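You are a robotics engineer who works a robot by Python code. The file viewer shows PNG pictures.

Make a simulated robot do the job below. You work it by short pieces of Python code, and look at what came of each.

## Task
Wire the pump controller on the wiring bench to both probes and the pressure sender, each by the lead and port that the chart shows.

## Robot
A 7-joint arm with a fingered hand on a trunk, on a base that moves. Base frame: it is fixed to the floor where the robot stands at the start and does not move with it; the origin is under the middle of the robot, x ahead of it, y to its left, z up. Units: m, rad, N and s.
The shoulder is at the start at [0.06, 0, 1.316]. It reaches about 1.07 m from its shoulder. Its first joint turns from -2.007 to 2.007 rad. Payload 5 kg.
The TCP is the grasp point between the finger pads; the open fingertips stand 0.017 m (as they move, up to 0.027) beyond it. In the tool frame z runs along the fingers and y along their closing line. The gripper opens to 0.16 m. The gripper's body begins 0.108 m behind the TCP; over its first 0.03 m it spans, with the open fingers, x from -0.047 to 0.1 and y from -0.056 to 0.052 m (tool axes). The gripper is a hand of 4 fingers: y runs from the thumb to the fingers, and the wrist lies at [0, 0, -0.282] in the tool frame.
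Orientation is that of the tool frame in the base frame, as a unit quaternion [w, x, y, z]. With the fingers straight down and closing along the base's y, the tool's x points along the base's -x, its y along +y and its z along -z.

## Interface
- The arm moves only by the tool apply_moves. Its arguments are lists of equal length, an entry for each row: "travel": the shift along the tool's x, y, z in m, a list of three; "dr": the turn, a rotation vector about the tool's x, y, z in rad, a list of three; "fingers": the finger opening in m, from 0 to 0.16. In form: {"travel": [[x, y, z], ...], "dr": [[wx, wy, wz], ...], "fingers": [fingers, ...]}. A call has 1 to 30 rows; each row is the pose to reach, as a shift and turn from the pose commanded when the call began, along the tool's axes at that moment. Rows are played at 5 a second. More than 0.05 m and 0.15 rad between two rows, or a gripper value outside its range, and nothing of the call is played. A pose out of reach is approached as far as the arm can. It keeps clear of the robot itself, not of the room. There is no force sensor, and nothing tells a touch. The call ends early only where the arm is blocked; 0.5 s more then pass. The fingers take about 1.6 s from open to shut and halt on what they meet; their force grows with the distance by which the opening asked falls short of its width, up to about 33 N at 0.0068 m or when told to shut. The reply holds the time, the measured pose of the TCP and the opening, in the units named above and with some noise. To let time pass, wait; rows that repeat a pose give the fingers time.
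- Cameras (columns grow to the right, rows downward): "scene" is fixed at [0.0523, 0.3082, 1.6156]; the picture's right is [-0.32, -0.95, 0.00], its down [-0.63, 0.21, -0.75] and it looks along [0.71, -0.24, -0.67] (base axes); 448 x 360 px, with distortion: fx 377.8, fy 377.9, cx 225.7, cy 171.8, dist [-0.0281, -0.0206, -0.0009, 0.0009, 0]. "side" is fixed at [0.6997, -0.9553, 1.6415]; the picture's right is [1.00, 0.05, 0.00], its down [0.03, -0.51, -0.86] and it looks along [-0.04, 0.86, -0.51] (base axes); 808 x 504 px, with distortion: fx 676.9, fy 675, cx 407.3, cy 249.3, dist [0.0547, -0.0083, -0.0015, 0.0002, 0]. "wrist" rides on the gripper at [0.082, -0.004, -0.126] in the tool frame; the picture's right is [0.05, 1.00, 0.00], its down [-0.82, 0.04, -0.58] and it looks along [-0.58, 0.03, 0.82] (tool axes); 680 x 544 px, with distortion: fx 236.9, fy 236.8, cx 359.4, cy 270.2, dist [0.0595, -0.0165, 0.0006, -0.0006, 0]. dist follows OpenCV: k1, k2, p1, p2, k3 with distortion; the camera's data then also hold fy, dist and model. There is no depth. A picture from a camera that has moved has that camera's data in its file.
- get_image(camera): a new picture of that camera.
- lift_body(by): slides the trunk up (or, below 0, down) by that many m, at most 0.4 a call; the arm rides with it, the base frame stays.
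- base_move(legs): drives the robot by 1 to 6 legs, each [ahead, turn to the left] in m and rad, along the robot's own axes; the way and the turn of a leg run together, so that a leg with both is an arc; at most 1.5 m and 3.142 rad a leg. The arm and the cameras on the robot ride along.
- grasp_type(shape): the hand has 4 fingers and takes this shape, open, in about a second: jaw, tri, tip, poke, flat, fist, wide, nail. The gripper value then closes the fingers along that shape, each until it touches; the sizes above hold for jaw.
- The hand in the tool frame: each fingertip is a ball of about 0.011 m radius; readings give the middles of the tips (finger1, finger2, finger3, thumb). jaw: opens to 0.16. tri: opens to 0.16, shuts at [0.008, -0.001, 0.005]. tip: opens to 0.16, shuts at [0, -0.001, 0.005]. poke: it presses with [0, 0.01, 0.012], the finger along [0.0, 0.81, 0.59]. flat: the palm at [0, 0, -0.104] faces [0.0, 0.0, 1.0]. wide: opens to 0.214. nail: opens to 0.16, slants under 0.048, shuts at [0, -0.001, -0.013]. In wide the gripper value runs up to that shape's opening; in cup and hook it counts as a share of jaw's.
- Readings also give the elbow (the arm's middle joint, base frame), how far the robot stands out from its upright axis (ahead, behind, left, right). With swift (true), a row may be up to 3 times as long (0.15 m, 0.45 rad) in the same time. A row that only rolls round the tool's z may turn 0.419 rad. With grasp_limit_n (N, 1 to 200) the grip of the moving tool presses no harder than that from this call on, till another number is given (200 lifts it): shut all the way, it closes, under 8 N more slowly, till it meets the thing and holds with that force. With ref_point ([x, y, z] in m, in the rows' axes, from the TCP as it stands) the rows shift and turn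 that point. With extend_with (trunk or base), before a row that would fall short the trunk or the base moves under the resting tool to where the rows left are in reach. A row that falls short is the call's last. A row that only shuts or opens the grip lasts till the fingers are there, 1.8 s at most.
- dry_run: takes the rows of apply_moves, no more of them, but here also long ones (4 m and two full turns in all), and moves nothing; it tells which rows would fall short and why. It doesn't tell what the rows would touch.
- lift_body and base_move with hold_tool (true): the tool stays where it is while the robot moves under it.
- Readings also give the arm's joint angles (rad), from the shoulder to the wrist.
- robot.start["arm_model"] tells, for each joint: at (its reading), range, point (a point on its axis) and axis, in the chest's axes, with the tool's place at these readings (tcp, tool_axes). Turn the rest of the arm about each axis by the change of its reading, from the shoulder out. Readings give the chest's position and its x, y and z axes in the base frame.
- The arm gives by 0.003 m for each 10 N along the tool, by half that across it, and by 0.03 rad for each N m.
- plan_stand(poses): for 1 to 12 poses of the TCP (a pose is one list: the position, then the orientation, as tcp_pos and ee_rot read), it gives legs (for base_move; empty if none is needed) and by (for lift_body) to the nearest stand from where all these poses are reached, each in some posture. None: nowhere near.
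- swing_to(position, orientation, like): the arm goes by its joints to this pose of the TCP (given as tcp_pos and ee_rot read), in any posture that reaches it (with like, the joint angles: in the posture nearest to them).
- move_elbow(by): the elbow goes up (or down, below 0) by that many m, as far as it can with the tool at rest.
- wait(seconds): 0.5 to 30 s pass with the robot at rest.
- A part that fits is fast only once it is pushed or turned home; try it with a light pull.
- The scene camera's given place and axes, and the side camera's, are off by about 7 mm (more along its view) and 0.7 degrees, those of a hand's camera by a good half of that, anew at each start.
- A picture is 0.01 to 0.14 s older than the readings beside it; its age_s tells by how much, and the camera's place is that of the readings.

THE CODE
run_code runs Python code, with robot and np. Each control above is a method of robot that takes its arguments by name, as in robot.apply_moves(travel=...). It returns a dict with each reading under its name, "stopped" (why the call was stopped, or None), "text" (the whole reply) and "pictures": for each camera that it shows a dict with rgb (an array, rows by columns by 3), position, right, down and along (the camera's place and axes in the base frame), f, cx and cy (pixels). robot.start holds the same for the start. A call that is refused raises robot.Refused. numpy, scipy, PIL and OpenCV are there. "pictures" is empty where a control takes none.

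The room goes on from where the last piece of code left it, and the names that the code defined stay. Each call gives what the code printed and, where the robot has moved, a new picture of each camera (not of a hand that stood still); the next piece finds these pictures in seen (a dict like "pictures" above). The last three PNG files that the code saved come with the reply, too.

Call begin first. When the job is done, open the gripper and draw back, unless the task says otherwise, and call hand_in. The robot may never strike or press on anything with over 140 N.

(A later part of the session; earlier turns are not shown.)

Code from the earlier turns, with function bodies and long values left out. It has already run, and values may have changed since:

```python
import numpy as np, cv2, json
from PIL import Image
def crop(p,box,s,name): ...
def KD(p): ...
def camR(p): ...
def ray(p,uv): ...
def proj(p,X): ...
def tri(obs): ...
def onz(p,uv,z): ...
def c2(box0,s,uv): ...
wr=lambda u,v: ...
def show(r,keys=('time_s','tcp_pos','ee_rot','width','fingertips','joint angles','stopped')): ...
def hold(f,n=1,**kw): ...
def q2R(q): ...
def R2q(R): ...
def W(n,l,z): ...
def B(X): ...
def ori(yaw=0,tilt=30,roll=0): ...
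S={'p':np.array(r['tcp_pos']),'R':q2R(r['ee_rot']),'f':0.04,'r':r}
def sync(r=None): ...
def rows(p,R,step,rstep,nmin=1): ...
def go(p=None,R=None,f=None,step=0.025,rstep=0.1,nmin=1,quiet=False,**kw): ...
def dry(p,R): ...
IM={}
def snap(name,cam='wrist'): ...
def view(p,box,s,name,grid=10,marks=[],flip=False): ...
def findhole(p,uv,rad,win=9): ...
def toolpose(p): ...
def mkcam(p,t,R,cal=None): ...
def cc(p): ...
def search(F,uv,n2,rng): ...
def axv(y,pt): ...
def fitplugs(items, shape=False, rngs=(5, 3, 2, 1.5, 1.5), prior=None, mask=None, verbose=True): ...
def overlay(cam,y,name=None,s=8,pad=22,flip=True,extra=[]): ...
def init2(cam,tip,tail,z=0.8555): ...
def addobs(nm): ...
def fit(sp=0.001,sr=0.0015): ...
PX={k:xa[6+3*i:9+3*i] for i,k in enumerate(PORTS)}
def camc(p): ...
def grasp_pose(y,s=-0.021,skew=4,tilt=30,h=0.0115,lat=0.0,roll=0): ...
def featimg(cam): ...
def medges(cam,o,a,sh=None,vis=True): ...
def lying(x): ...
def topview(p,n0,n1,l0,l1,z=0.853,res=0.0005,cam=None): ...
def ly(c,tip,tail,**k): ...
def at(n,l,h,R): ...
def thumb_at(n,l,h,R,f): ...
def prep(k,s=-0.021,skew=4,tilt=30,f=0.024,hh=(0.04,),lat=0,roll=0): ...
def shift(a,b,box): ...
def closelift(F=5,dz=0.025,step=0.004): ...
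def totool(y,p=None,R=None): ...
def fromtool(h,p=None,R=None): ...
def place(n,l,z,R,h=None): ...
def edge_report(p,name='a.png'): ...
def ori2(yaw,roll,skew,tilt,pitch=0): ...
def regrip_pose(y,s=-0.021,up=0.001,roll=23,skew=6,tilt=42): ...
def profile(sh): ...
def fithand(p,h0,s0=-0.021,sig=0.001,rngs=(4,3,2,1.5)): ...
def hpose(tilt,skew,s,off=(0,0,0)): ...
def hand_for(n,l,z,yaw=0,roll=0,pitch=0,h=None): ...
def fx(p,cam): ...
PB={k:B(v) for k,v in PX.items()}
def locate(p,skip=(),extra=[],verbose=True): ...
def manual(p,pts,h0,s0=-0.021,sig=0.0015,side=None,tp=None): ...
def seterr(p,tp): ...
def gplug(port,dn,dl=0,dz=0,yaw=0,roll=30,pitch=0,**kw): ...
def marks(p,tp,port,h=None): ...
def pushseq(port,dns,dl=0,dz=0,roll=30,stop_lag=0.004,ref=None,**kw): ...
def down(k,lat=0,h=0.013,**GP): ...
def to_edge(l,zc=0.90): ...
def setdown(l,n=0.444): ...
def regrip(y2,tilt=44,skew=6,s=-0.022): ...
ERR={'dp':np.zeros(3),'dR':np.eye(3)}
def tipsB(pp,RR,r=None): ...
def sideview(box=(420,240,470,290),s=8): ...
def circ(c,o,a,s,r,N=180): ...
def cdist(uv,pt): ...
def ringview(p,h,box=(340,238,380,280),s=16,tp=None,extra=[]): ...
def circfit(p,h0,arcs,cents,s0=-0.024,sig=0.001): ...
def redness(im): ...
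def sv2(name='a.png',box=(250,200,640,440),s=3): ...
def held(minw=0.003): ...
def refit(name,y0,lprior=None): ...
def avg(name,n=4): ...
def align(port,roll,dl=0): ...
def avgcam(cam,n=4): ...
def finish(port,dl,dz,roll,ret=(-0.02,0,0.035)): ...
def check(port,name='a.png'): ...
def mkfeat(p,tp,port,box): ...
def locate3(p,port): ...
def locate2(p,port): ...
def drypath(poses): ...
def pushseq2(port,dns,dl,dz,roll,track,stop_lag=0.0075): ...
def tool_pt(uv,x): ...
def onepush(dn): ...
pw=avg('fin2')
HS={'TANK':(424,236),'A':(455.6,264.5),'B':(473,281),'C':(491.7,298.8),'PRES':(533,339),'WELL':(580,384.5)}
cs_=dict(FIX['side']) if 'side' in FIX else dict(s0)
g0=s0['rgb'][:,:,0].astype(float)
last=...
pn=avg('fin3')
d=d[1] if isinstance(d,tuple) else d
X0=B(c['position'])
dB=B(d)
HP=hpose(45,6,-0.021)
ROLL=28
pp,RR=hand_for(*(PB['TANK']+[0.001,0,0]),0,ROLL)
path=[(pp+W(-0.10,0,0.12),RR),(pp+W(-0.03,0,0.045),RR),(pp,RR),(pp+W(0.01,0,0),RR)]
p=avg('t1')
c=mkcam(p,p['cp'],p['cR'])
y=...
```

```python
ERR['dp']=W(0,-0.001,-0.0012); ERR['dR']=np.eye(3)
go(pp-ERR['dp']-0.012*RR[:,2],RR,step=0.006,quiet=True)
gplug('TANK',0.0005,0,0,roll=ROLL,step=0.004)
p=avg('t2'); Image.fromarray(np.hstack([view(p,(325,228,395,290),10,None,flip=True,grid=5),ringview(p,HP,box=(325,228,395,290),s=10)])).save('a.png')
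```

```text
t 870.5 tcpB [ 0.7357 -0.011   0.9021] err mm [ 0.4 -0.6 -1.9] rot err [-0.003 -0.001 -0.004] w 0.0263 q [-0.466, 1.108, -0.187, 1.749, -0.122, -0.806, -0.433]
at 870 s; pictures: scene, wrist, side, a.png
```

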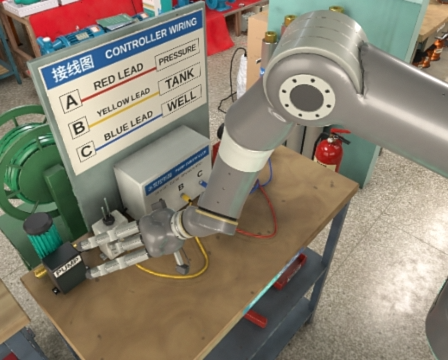

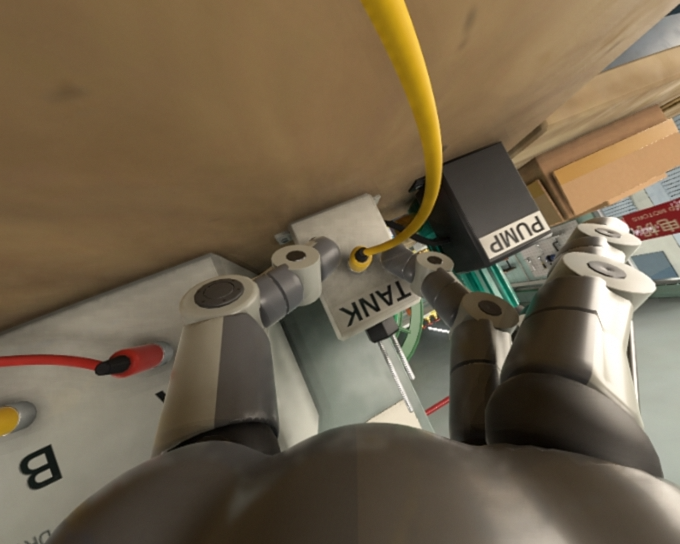

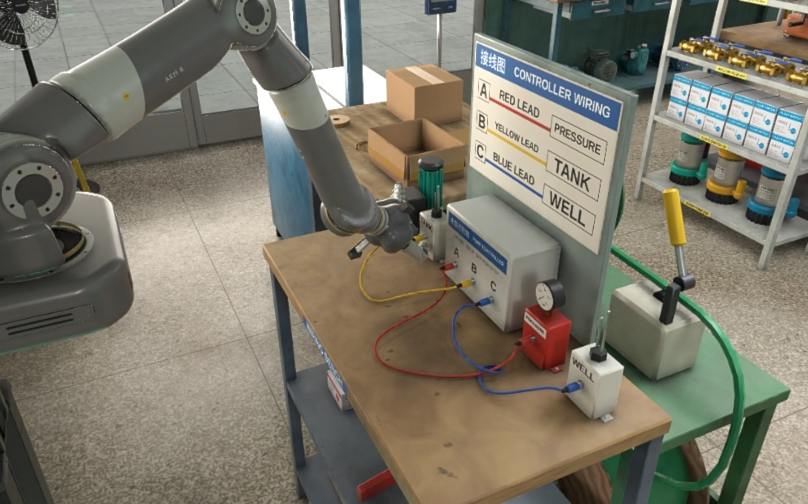

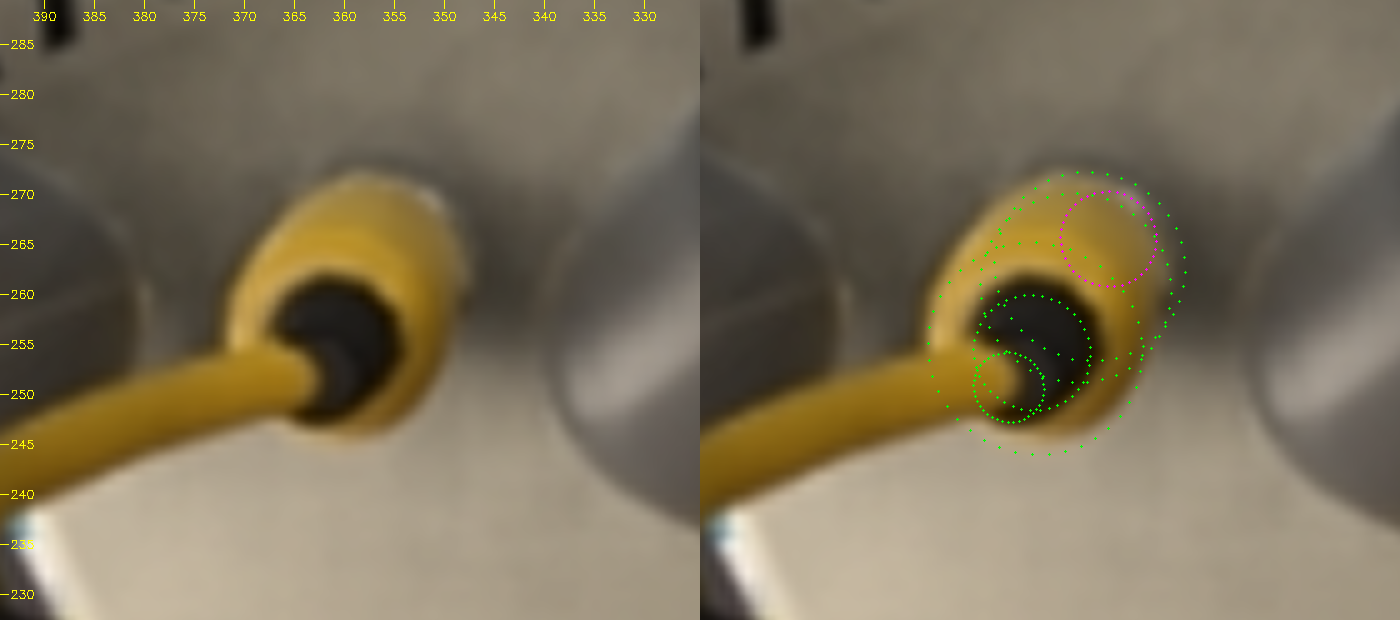

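```python
sdA=avgcam('side',8)
r=go(f=0.014,nmin=2,quiet=True,grasp_limit_n=20)
r=go(f=0.0,nmin=3,grasp_limit_n=20)
IM['i4']=snap('i4'); IM['pp']=IM['i4']; ims=[]
def tpush(dn):
    r=gplug('TANK',dn,0,0,roll=ROLL,quiet=True,step=0.002); p=snap('push')
    e=B(np.array(r['tcp_pos'])-S['p']); sh=shift(IM['i4'],p,(350,240,373,262))
    print('cmd',round(dn*1e3,1),'meas err',(e*1e3).round(1),'tcp n',round(B(r['tcp_pos'])[0]*1e3,1),'w',r['width'],'inhand',sh.round(1),'A plug',shift(IM['pp'],p,(90,338,175,382)).round(1))
    ims.append(view(p,(335,232,385,287),4,None,flip=True,grid=0)); return e
for dn in [0.0025,0.0045,0.0065,0.0085,0.0105]:
    e=tpush(dn)
    if -e[0]>0.0072: break
Image.fromarray(np.hstack(ims)).save('a.png')
```

```text
t 873.1 tcpB [ 0.7361 -0.0107  0.9024] err mm [ 0.7 -0.3 -1.6] rot err [-0.001 -0.002 -0.003] w 0.014 q [-0.464, 1.11, -0.187, 1.747, -0.124, -0.806, -0.431]
cmd 2.5 meas err [-1.  -0.5 -1.4] tcp n 736.4 w 0.014 inhand [-0.1  0.1] A plug [-0.6 -0.7]
cmd 4.5 meas err [-2.6 -1.6 -2.5] tcp n 736.8 w 0.0141 inhand [ 0.2 -0. ] A plug [-1.2  0.1]
cmd 6.5 meas err [-3.4 -1.5 -2.5] tcp n 738.0 w 0.0142 inhand [0.3 0.4] A plug [-2.1 -1. ]
cmd 8.5 meas err [-4.9 -0.9 -2.7] tcp n 738.5 w 0.0142 inhand [ 0.8 -0.1] A plug [-4.2  0.9]
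cmd 10.5 meas err [-6.4 -0.8 -2.6] tcp n 738.9 w 0.0143 inhand [ 1.2 -0.1] A plug [-5.1  0.8]
at 875 s; pictures: scene, wrist, side, a.png
```

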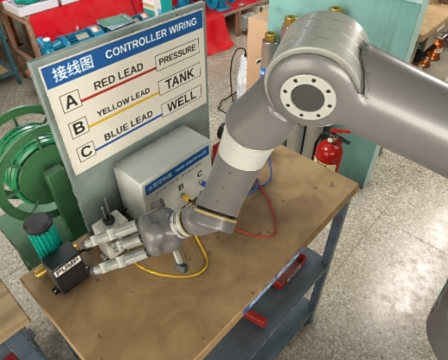

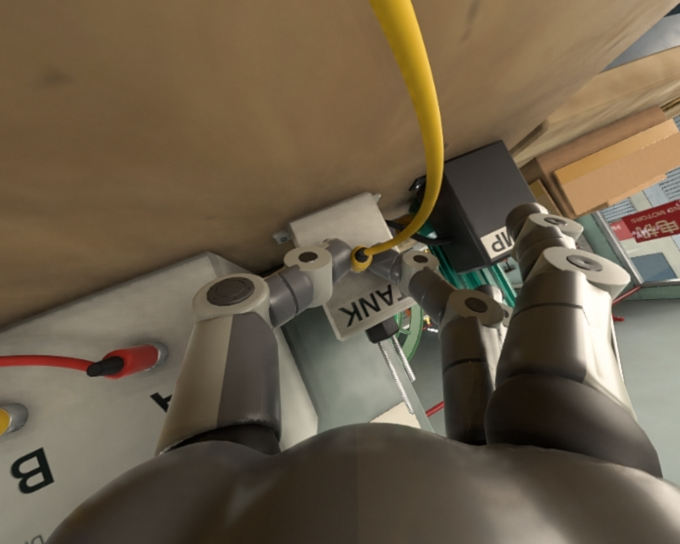

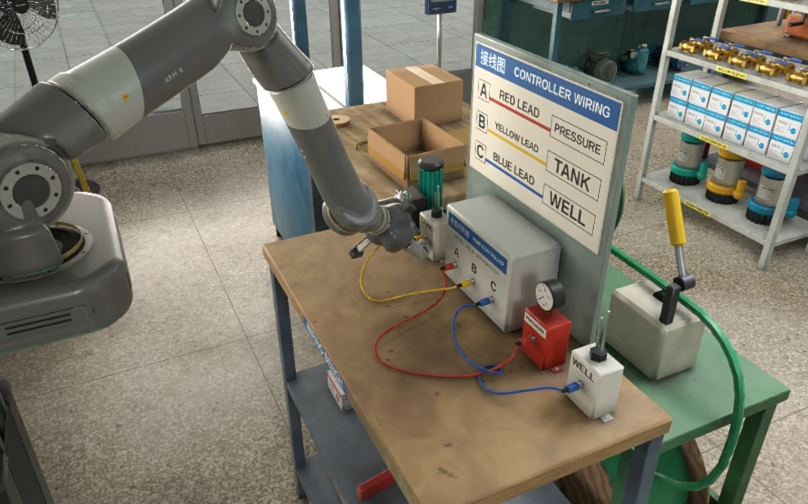

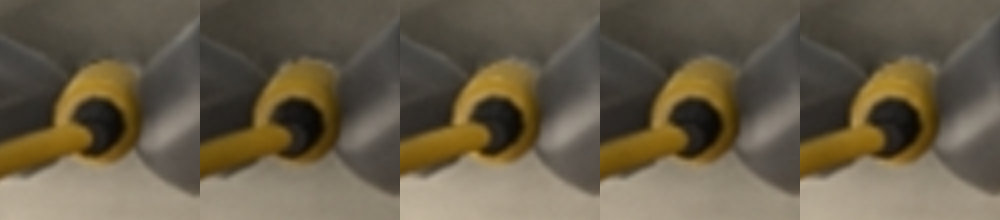

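```python
ims=[]
for dn in [0.0125,0.008,0.004,0.002,0.0,-0.0015,-0.003]:
    e=tpush(dn)
    if e[0]>0.0036: break
sdP=avgcam('side',8)
Image.fromarray(np.hstack(ims)).save('a.png')
Image.fromarray(np.hstack([view(x_,(400,220,440,252),14,None,grid=0) for x_ in (sdA,sdP)])).save('b.png')
```

```text
cmd 12.5 meas err [-8.9  0.2 -2.8] tcp n 738.4 w 0.0145 inhand [ 1.4 -0.1] A plug [-6.2  1.2]
cmd 8.0 meas err [-4.9  0.2 -2.5] tcp n 738.0 w 0.0145 inhand [ 1.7 -0.1] A plug [-5.4  0.9]
cmd 4.0 meas err [-0.4  0.4 -0.9] tcp n 738.5 w 0.0145 inhand [1.7 0.1] A plug [-4.3  0.8]
cmd 2.0 meas err [ 1.2  0.4 -0.8] tcp n 738.1 w 0.0145 inhand [1.3 0.2] A plug [-3.6  0.4]
cmd 0.0 meas err [ 3.4 -1.8 -2.5] tcp n 738.3 w 0.0144 inhand [0.9 0.4] A plug [-2.4 -0.2]
cmd -1.5 meas err [ 4.7 -1.9 -2.4] tcp n 738.1 w 0.014 inhand [0.5 0.7] A plug [-1.4 -0.8]
at 878 s; pictures: scene, wrist, side, a.png, b.png
```

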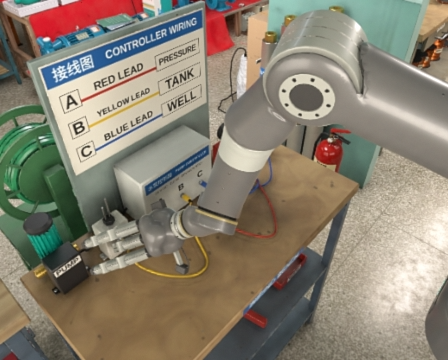

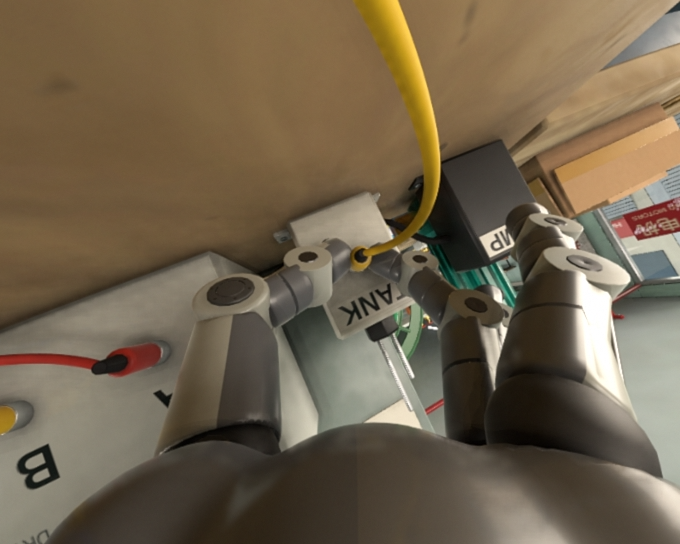

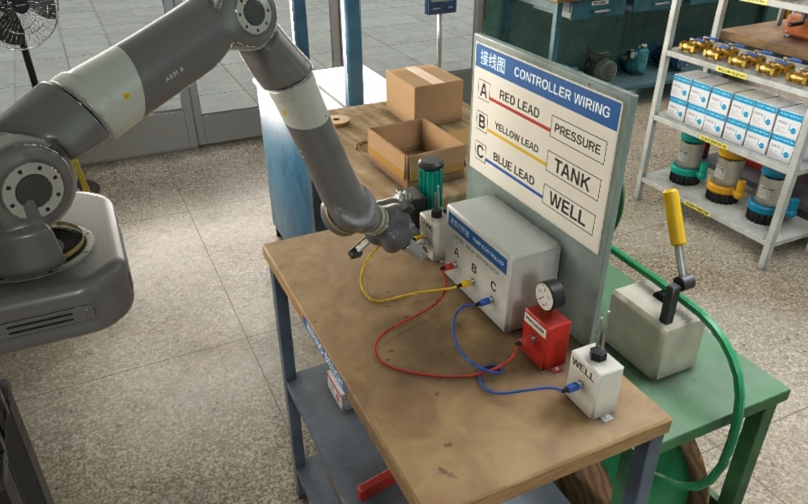

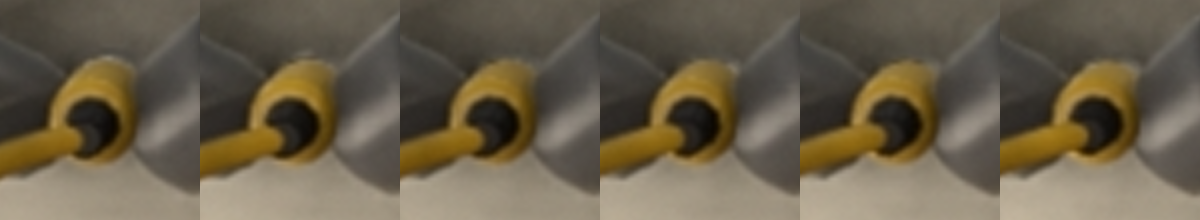

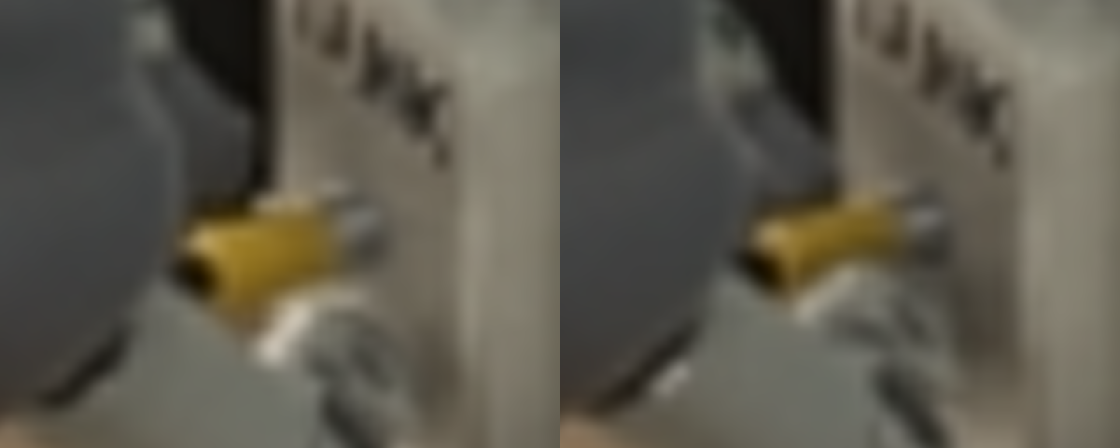

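```python
tpush(0.002); tpush(0.005); tpush(0.0025)
r=go(f=0.026,nmin=4,quiet=True)
go(S['p']-0.06*S['R'][:,2],step=0.008)
go(S['p']+W(-0.07,0,0.10),step=0.015)
print(drypath([(W(0.50,-0.05,1.18),ori(0,30,0))]))
go(W(0.50,-0.05,1.18),ori(0,30,0),step=0.02,rstep=0.06)
r=go(f=0.10,nmin=6)
r=robot.wait(seconds=3)
sd=avgcam('side',10)
tiles=[]
for k in HS:
    c=dict(cs_); c['rgb']=sd['rgb']
    uv=proj(cs_,PX[k]); u0,v0=np.round(uv).astype(int)
    uu,vv=np.meshgrid(np.arange(u0-4,u0+5),np.arange(v0-5,v0+6)); pa=g0[vv,uu]; bg=np.median(pa); w=np.clip(bg-pa-0.2*(bg-pa.min()),0,None)
    hc_=np.array([(w*uu).sum(),(w*vv).sum()])/w.sum(); c['cx']+=hc_[0]-uv[0]; c['cy']+=hc_[1]-uv[1]
    y=fitplugs([([c],np.r_[PB[k],0,0])],prior=lambda x:np.r_[np.repeat((x[1]-PB[k][1])/0.0002,3),np.repeat((x[2]-PB[k][2])/0.0005,3),np.repeat(x[3]/0.02,3)],rngs=(3,2,1.5),verbose=False)
    print(k,'shoulder mm',((y[:3]-PB[k])*1e3).round(1),np.degrees(y[3:]).round(1))
view(sd,(330,20,660,440),3,'a.png',grid=0)
sc=avgcam('scene',6); s00=robot.start['pictures']['scene']
Image.fromarray(np.hstack([view(s00,(0,0,380,340),2,None,grid=0),view(sc,(0,0,380,340),2,None,grid=0)])).save('b.png')
```

```text
cmd 2.0 meas err [ 1.6 -1.9 -2.5] tcp n 738.5 w 0.0141 inhand [0.6 0.5] A plug [-2.4 -0.8]
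cmd 5.0 meas err [-1.8 -1.1 -2.8] tcp n 738.1 w 0.0141 inhand [0.8 0.2] A plug [-3.5 -0.1]
cmd 2.5 meas err [ 0.4 -1.1 -2.6] tcp n 737.7 w 0.0141 inhand [0.8 0.1] A plug [-3.  -0.4]
t 884.2 tcpB [ 0.6958 -0.0349  0.9364] err mm [ 0.7 -0.7 -2.9] rot err [-0.004  0.    -0.006] w 0.0256 q [-0.456, 0.983, -0.192, 1.941, -0.106, -0.885, -0.445]
t 886.5 tcpB [ 0.6259 -0.033   1.0366] err mm [ 0.7  1.2 -2.7] rot err [-0.005 -0.    -0.004] w 0.0256 q [-0.543, 0.66, -0.225, 2.239, -0.096, -0.841, -0.476]
every row is in reach

t 888.9 tcpB [ 0.4991 -0.0504  1.1793] err mm [-0.9 -0.4 -0.7] rot err [-0.002 -0.    -0.   ] w 0.0256 q [-1.616, 0.19, -1.054, 2.25, -0.436, 0.431, -0.806]
t 891.0 tcpB [ 0.4994 -0.05    1.1791] err mm [-0.6  0.  -0.9] rot err [-0.004  0.    -0.001] w 0.0993 q [-1.613, 0.192, -1.052, 2.248, -0.435, 0.433, -0.806]
TANK shoulder mm [ 0.7 -0.  -0. ] [-0.   1.1]
A shoulder mm [0.6 0.  0. ] [-0.  -0.1]
B shoulder mm [ 0.7 -0.  -0. ] [-0.   1.7]
C shoulder mm [ 0.4 -0.  -0. ] [-0.  3.]
PRES shoulder mm [0.5 0.  0. ] [-0.  -1.8]
WELL shoulder mm [1. 0. 0.] [-0.1  0.8]
at 894 s; pictures: scene, wrist, side, a.png, b.png
```

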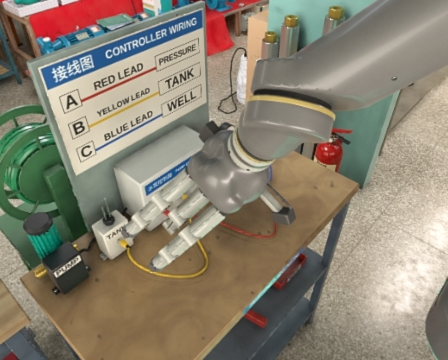

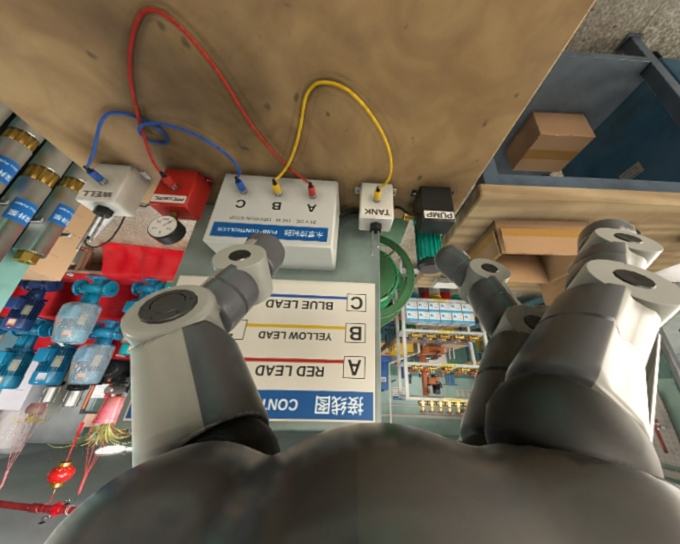

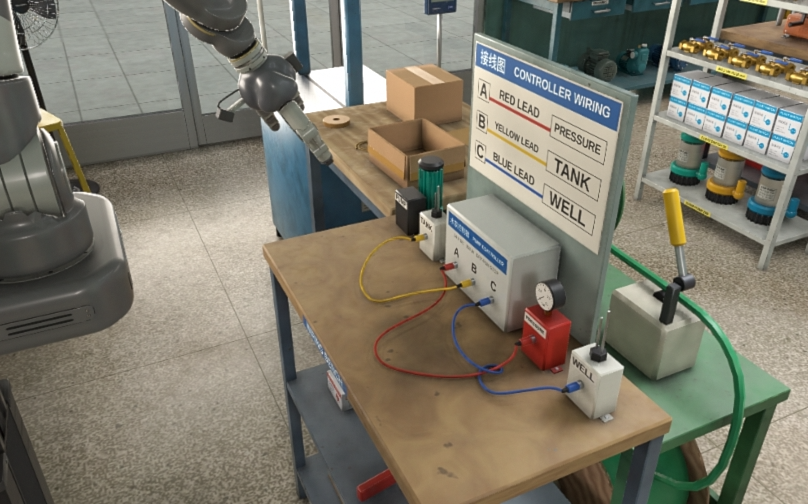

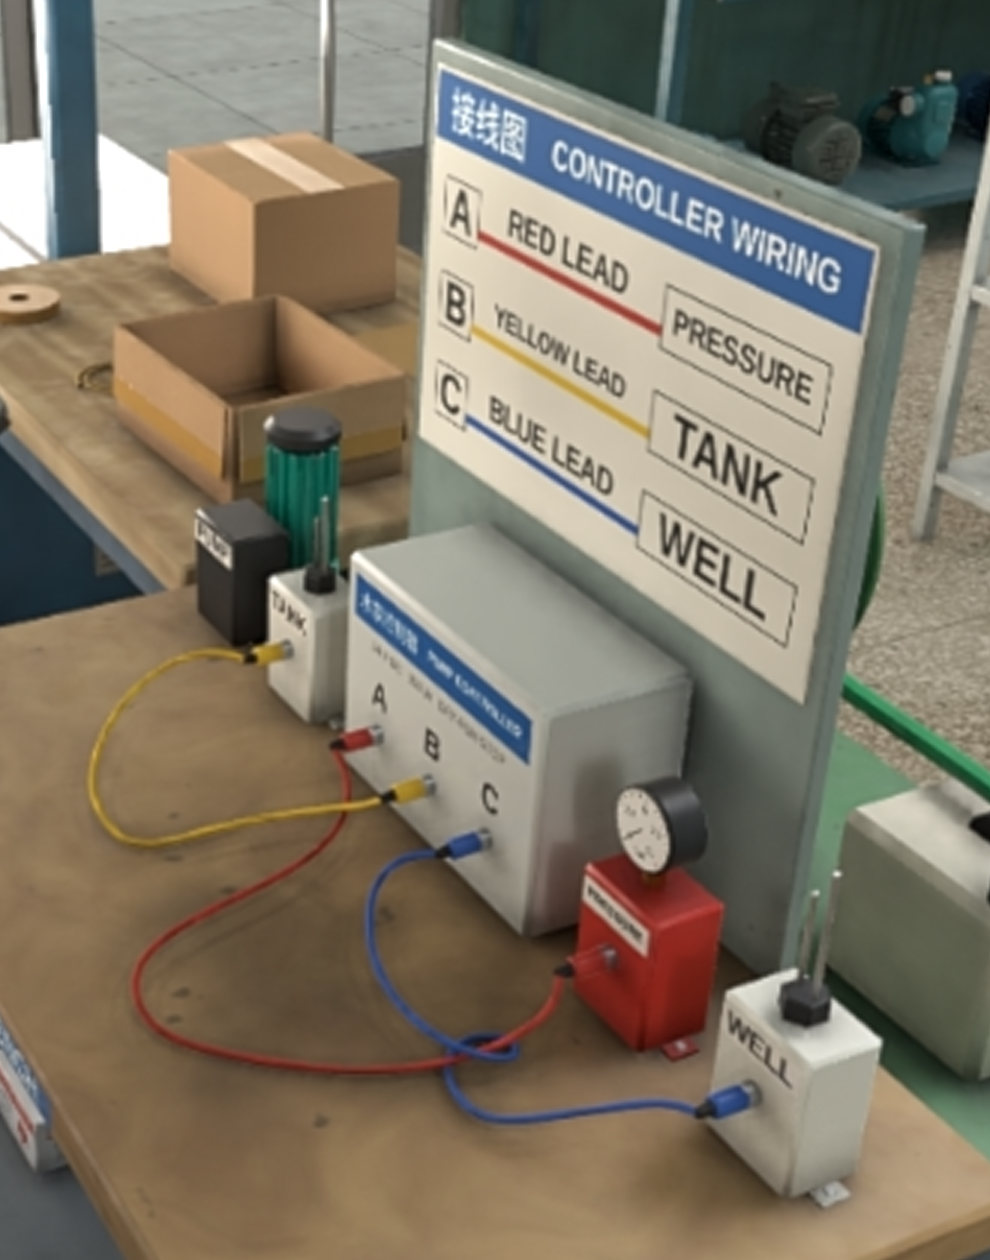

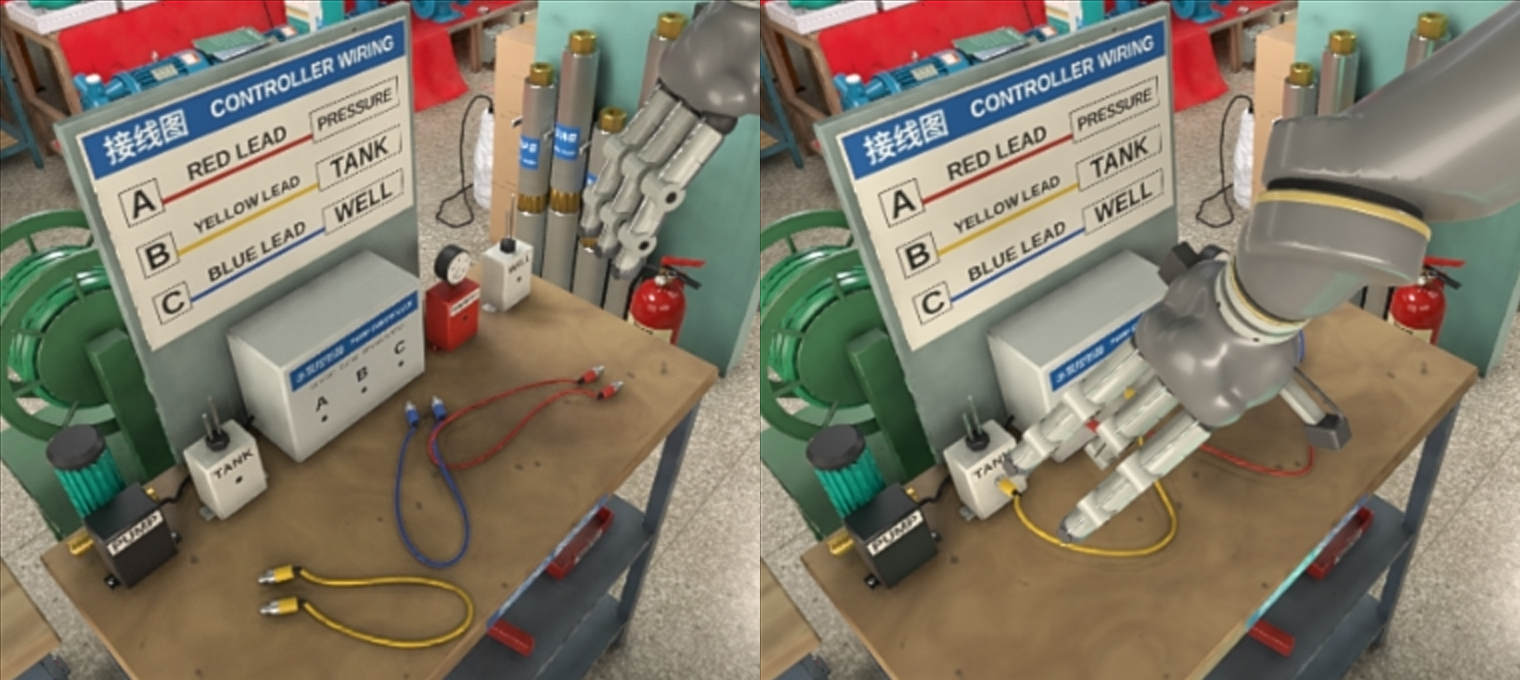

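```python
r=robot.wait(seconds=20)
sd=avgcam('side',10)
for k in HS:
    c=dict(cs_); c['rgb']=sd['rgb']
    uv=proj(cs_,PX[k]); u0,v0=np.round(uv).astype(int)
    uu,vv=np.meshgrid(np.arange(u0-4,u0+5),np.arange(v0-5,v0+6)); pa=g0[vv,uu]; bg=np.median(pa); w=np.clip(bg-pa-0.2*(bg-pa.min()),0,None)
    hc_=np.array([(w*uu).sum(),(w*vv).sum()])/w.sum(); c['cx']+=hc_[0]-uv[0]; c['cy']+=hc_[1]-uv[1]
    y=fitplugs([([c],np.r_[PB[k],0,0])],prior=lambda x:np.r_[np.repeat((x[1]-PB[k][1])/0.0002,3),np.repeat((x[2]-PB[k][2])/0.0005,3),np.repeat(x[3]/0.02,3)],rngs=(3,2,1.5),verbose=False)
    print(k,'shoulder mm',((y[:3]-PB[k])*1e3).round(1),np.degrees(y[3:]).round(1))
print(r['width'],B(r['tcp_pos']))
```

```text
TANK shoulder mm [ 0.6 -0.  -0. ] [-0.   1.2]
A shoulder mm [0.6 0.  0. ] [-0. -0.]
B shoulder mm [ 0.7 -0.  -0. ] [-0.   1.7]
C shoulder mm [ 0.4 -0.  -0. ] [-0.   2.9]
PRES shoulder mm [0.5 0.  0. ] [-0.  -1.8]
WELL shoulder mm [1. 0. 0.] [-0.1  0.8]
0.0993 [ 0.4994 -0.05    1.1791]
at 914 s; pictures: scene, wrist, side
```

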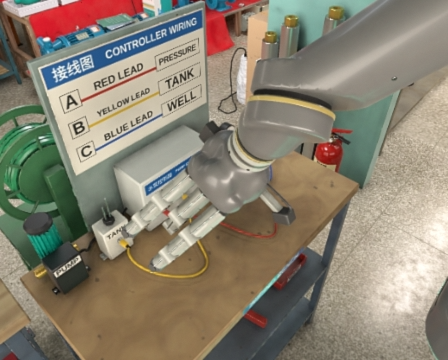

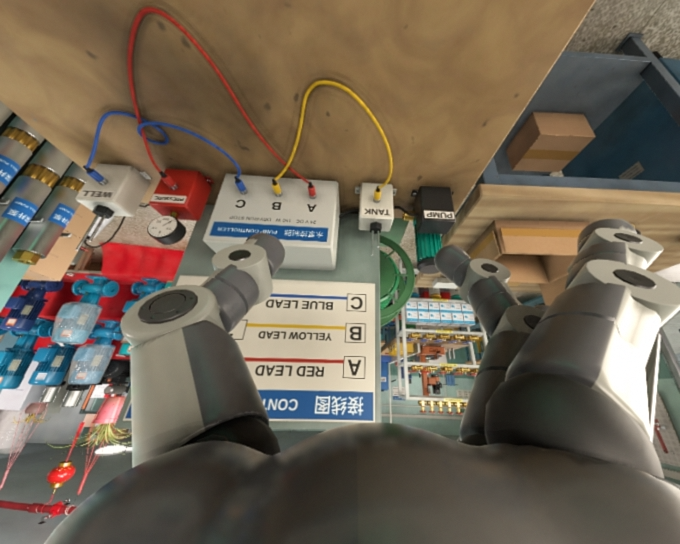

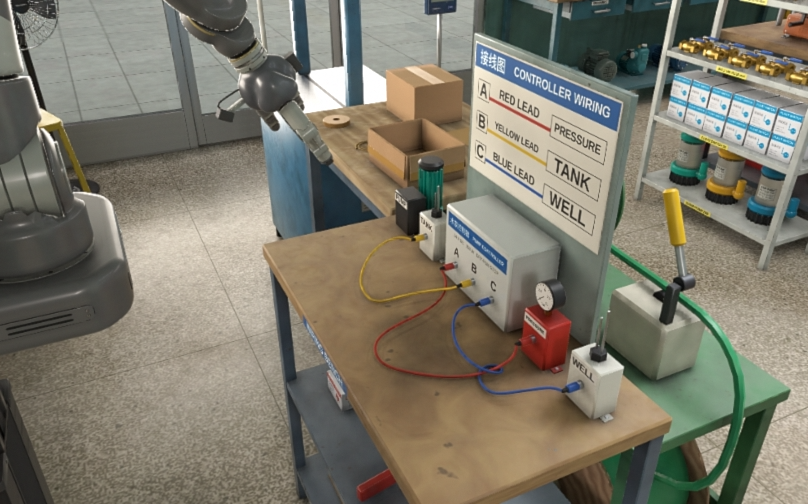

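Request:
hand_in()

```text
Handed in.
```

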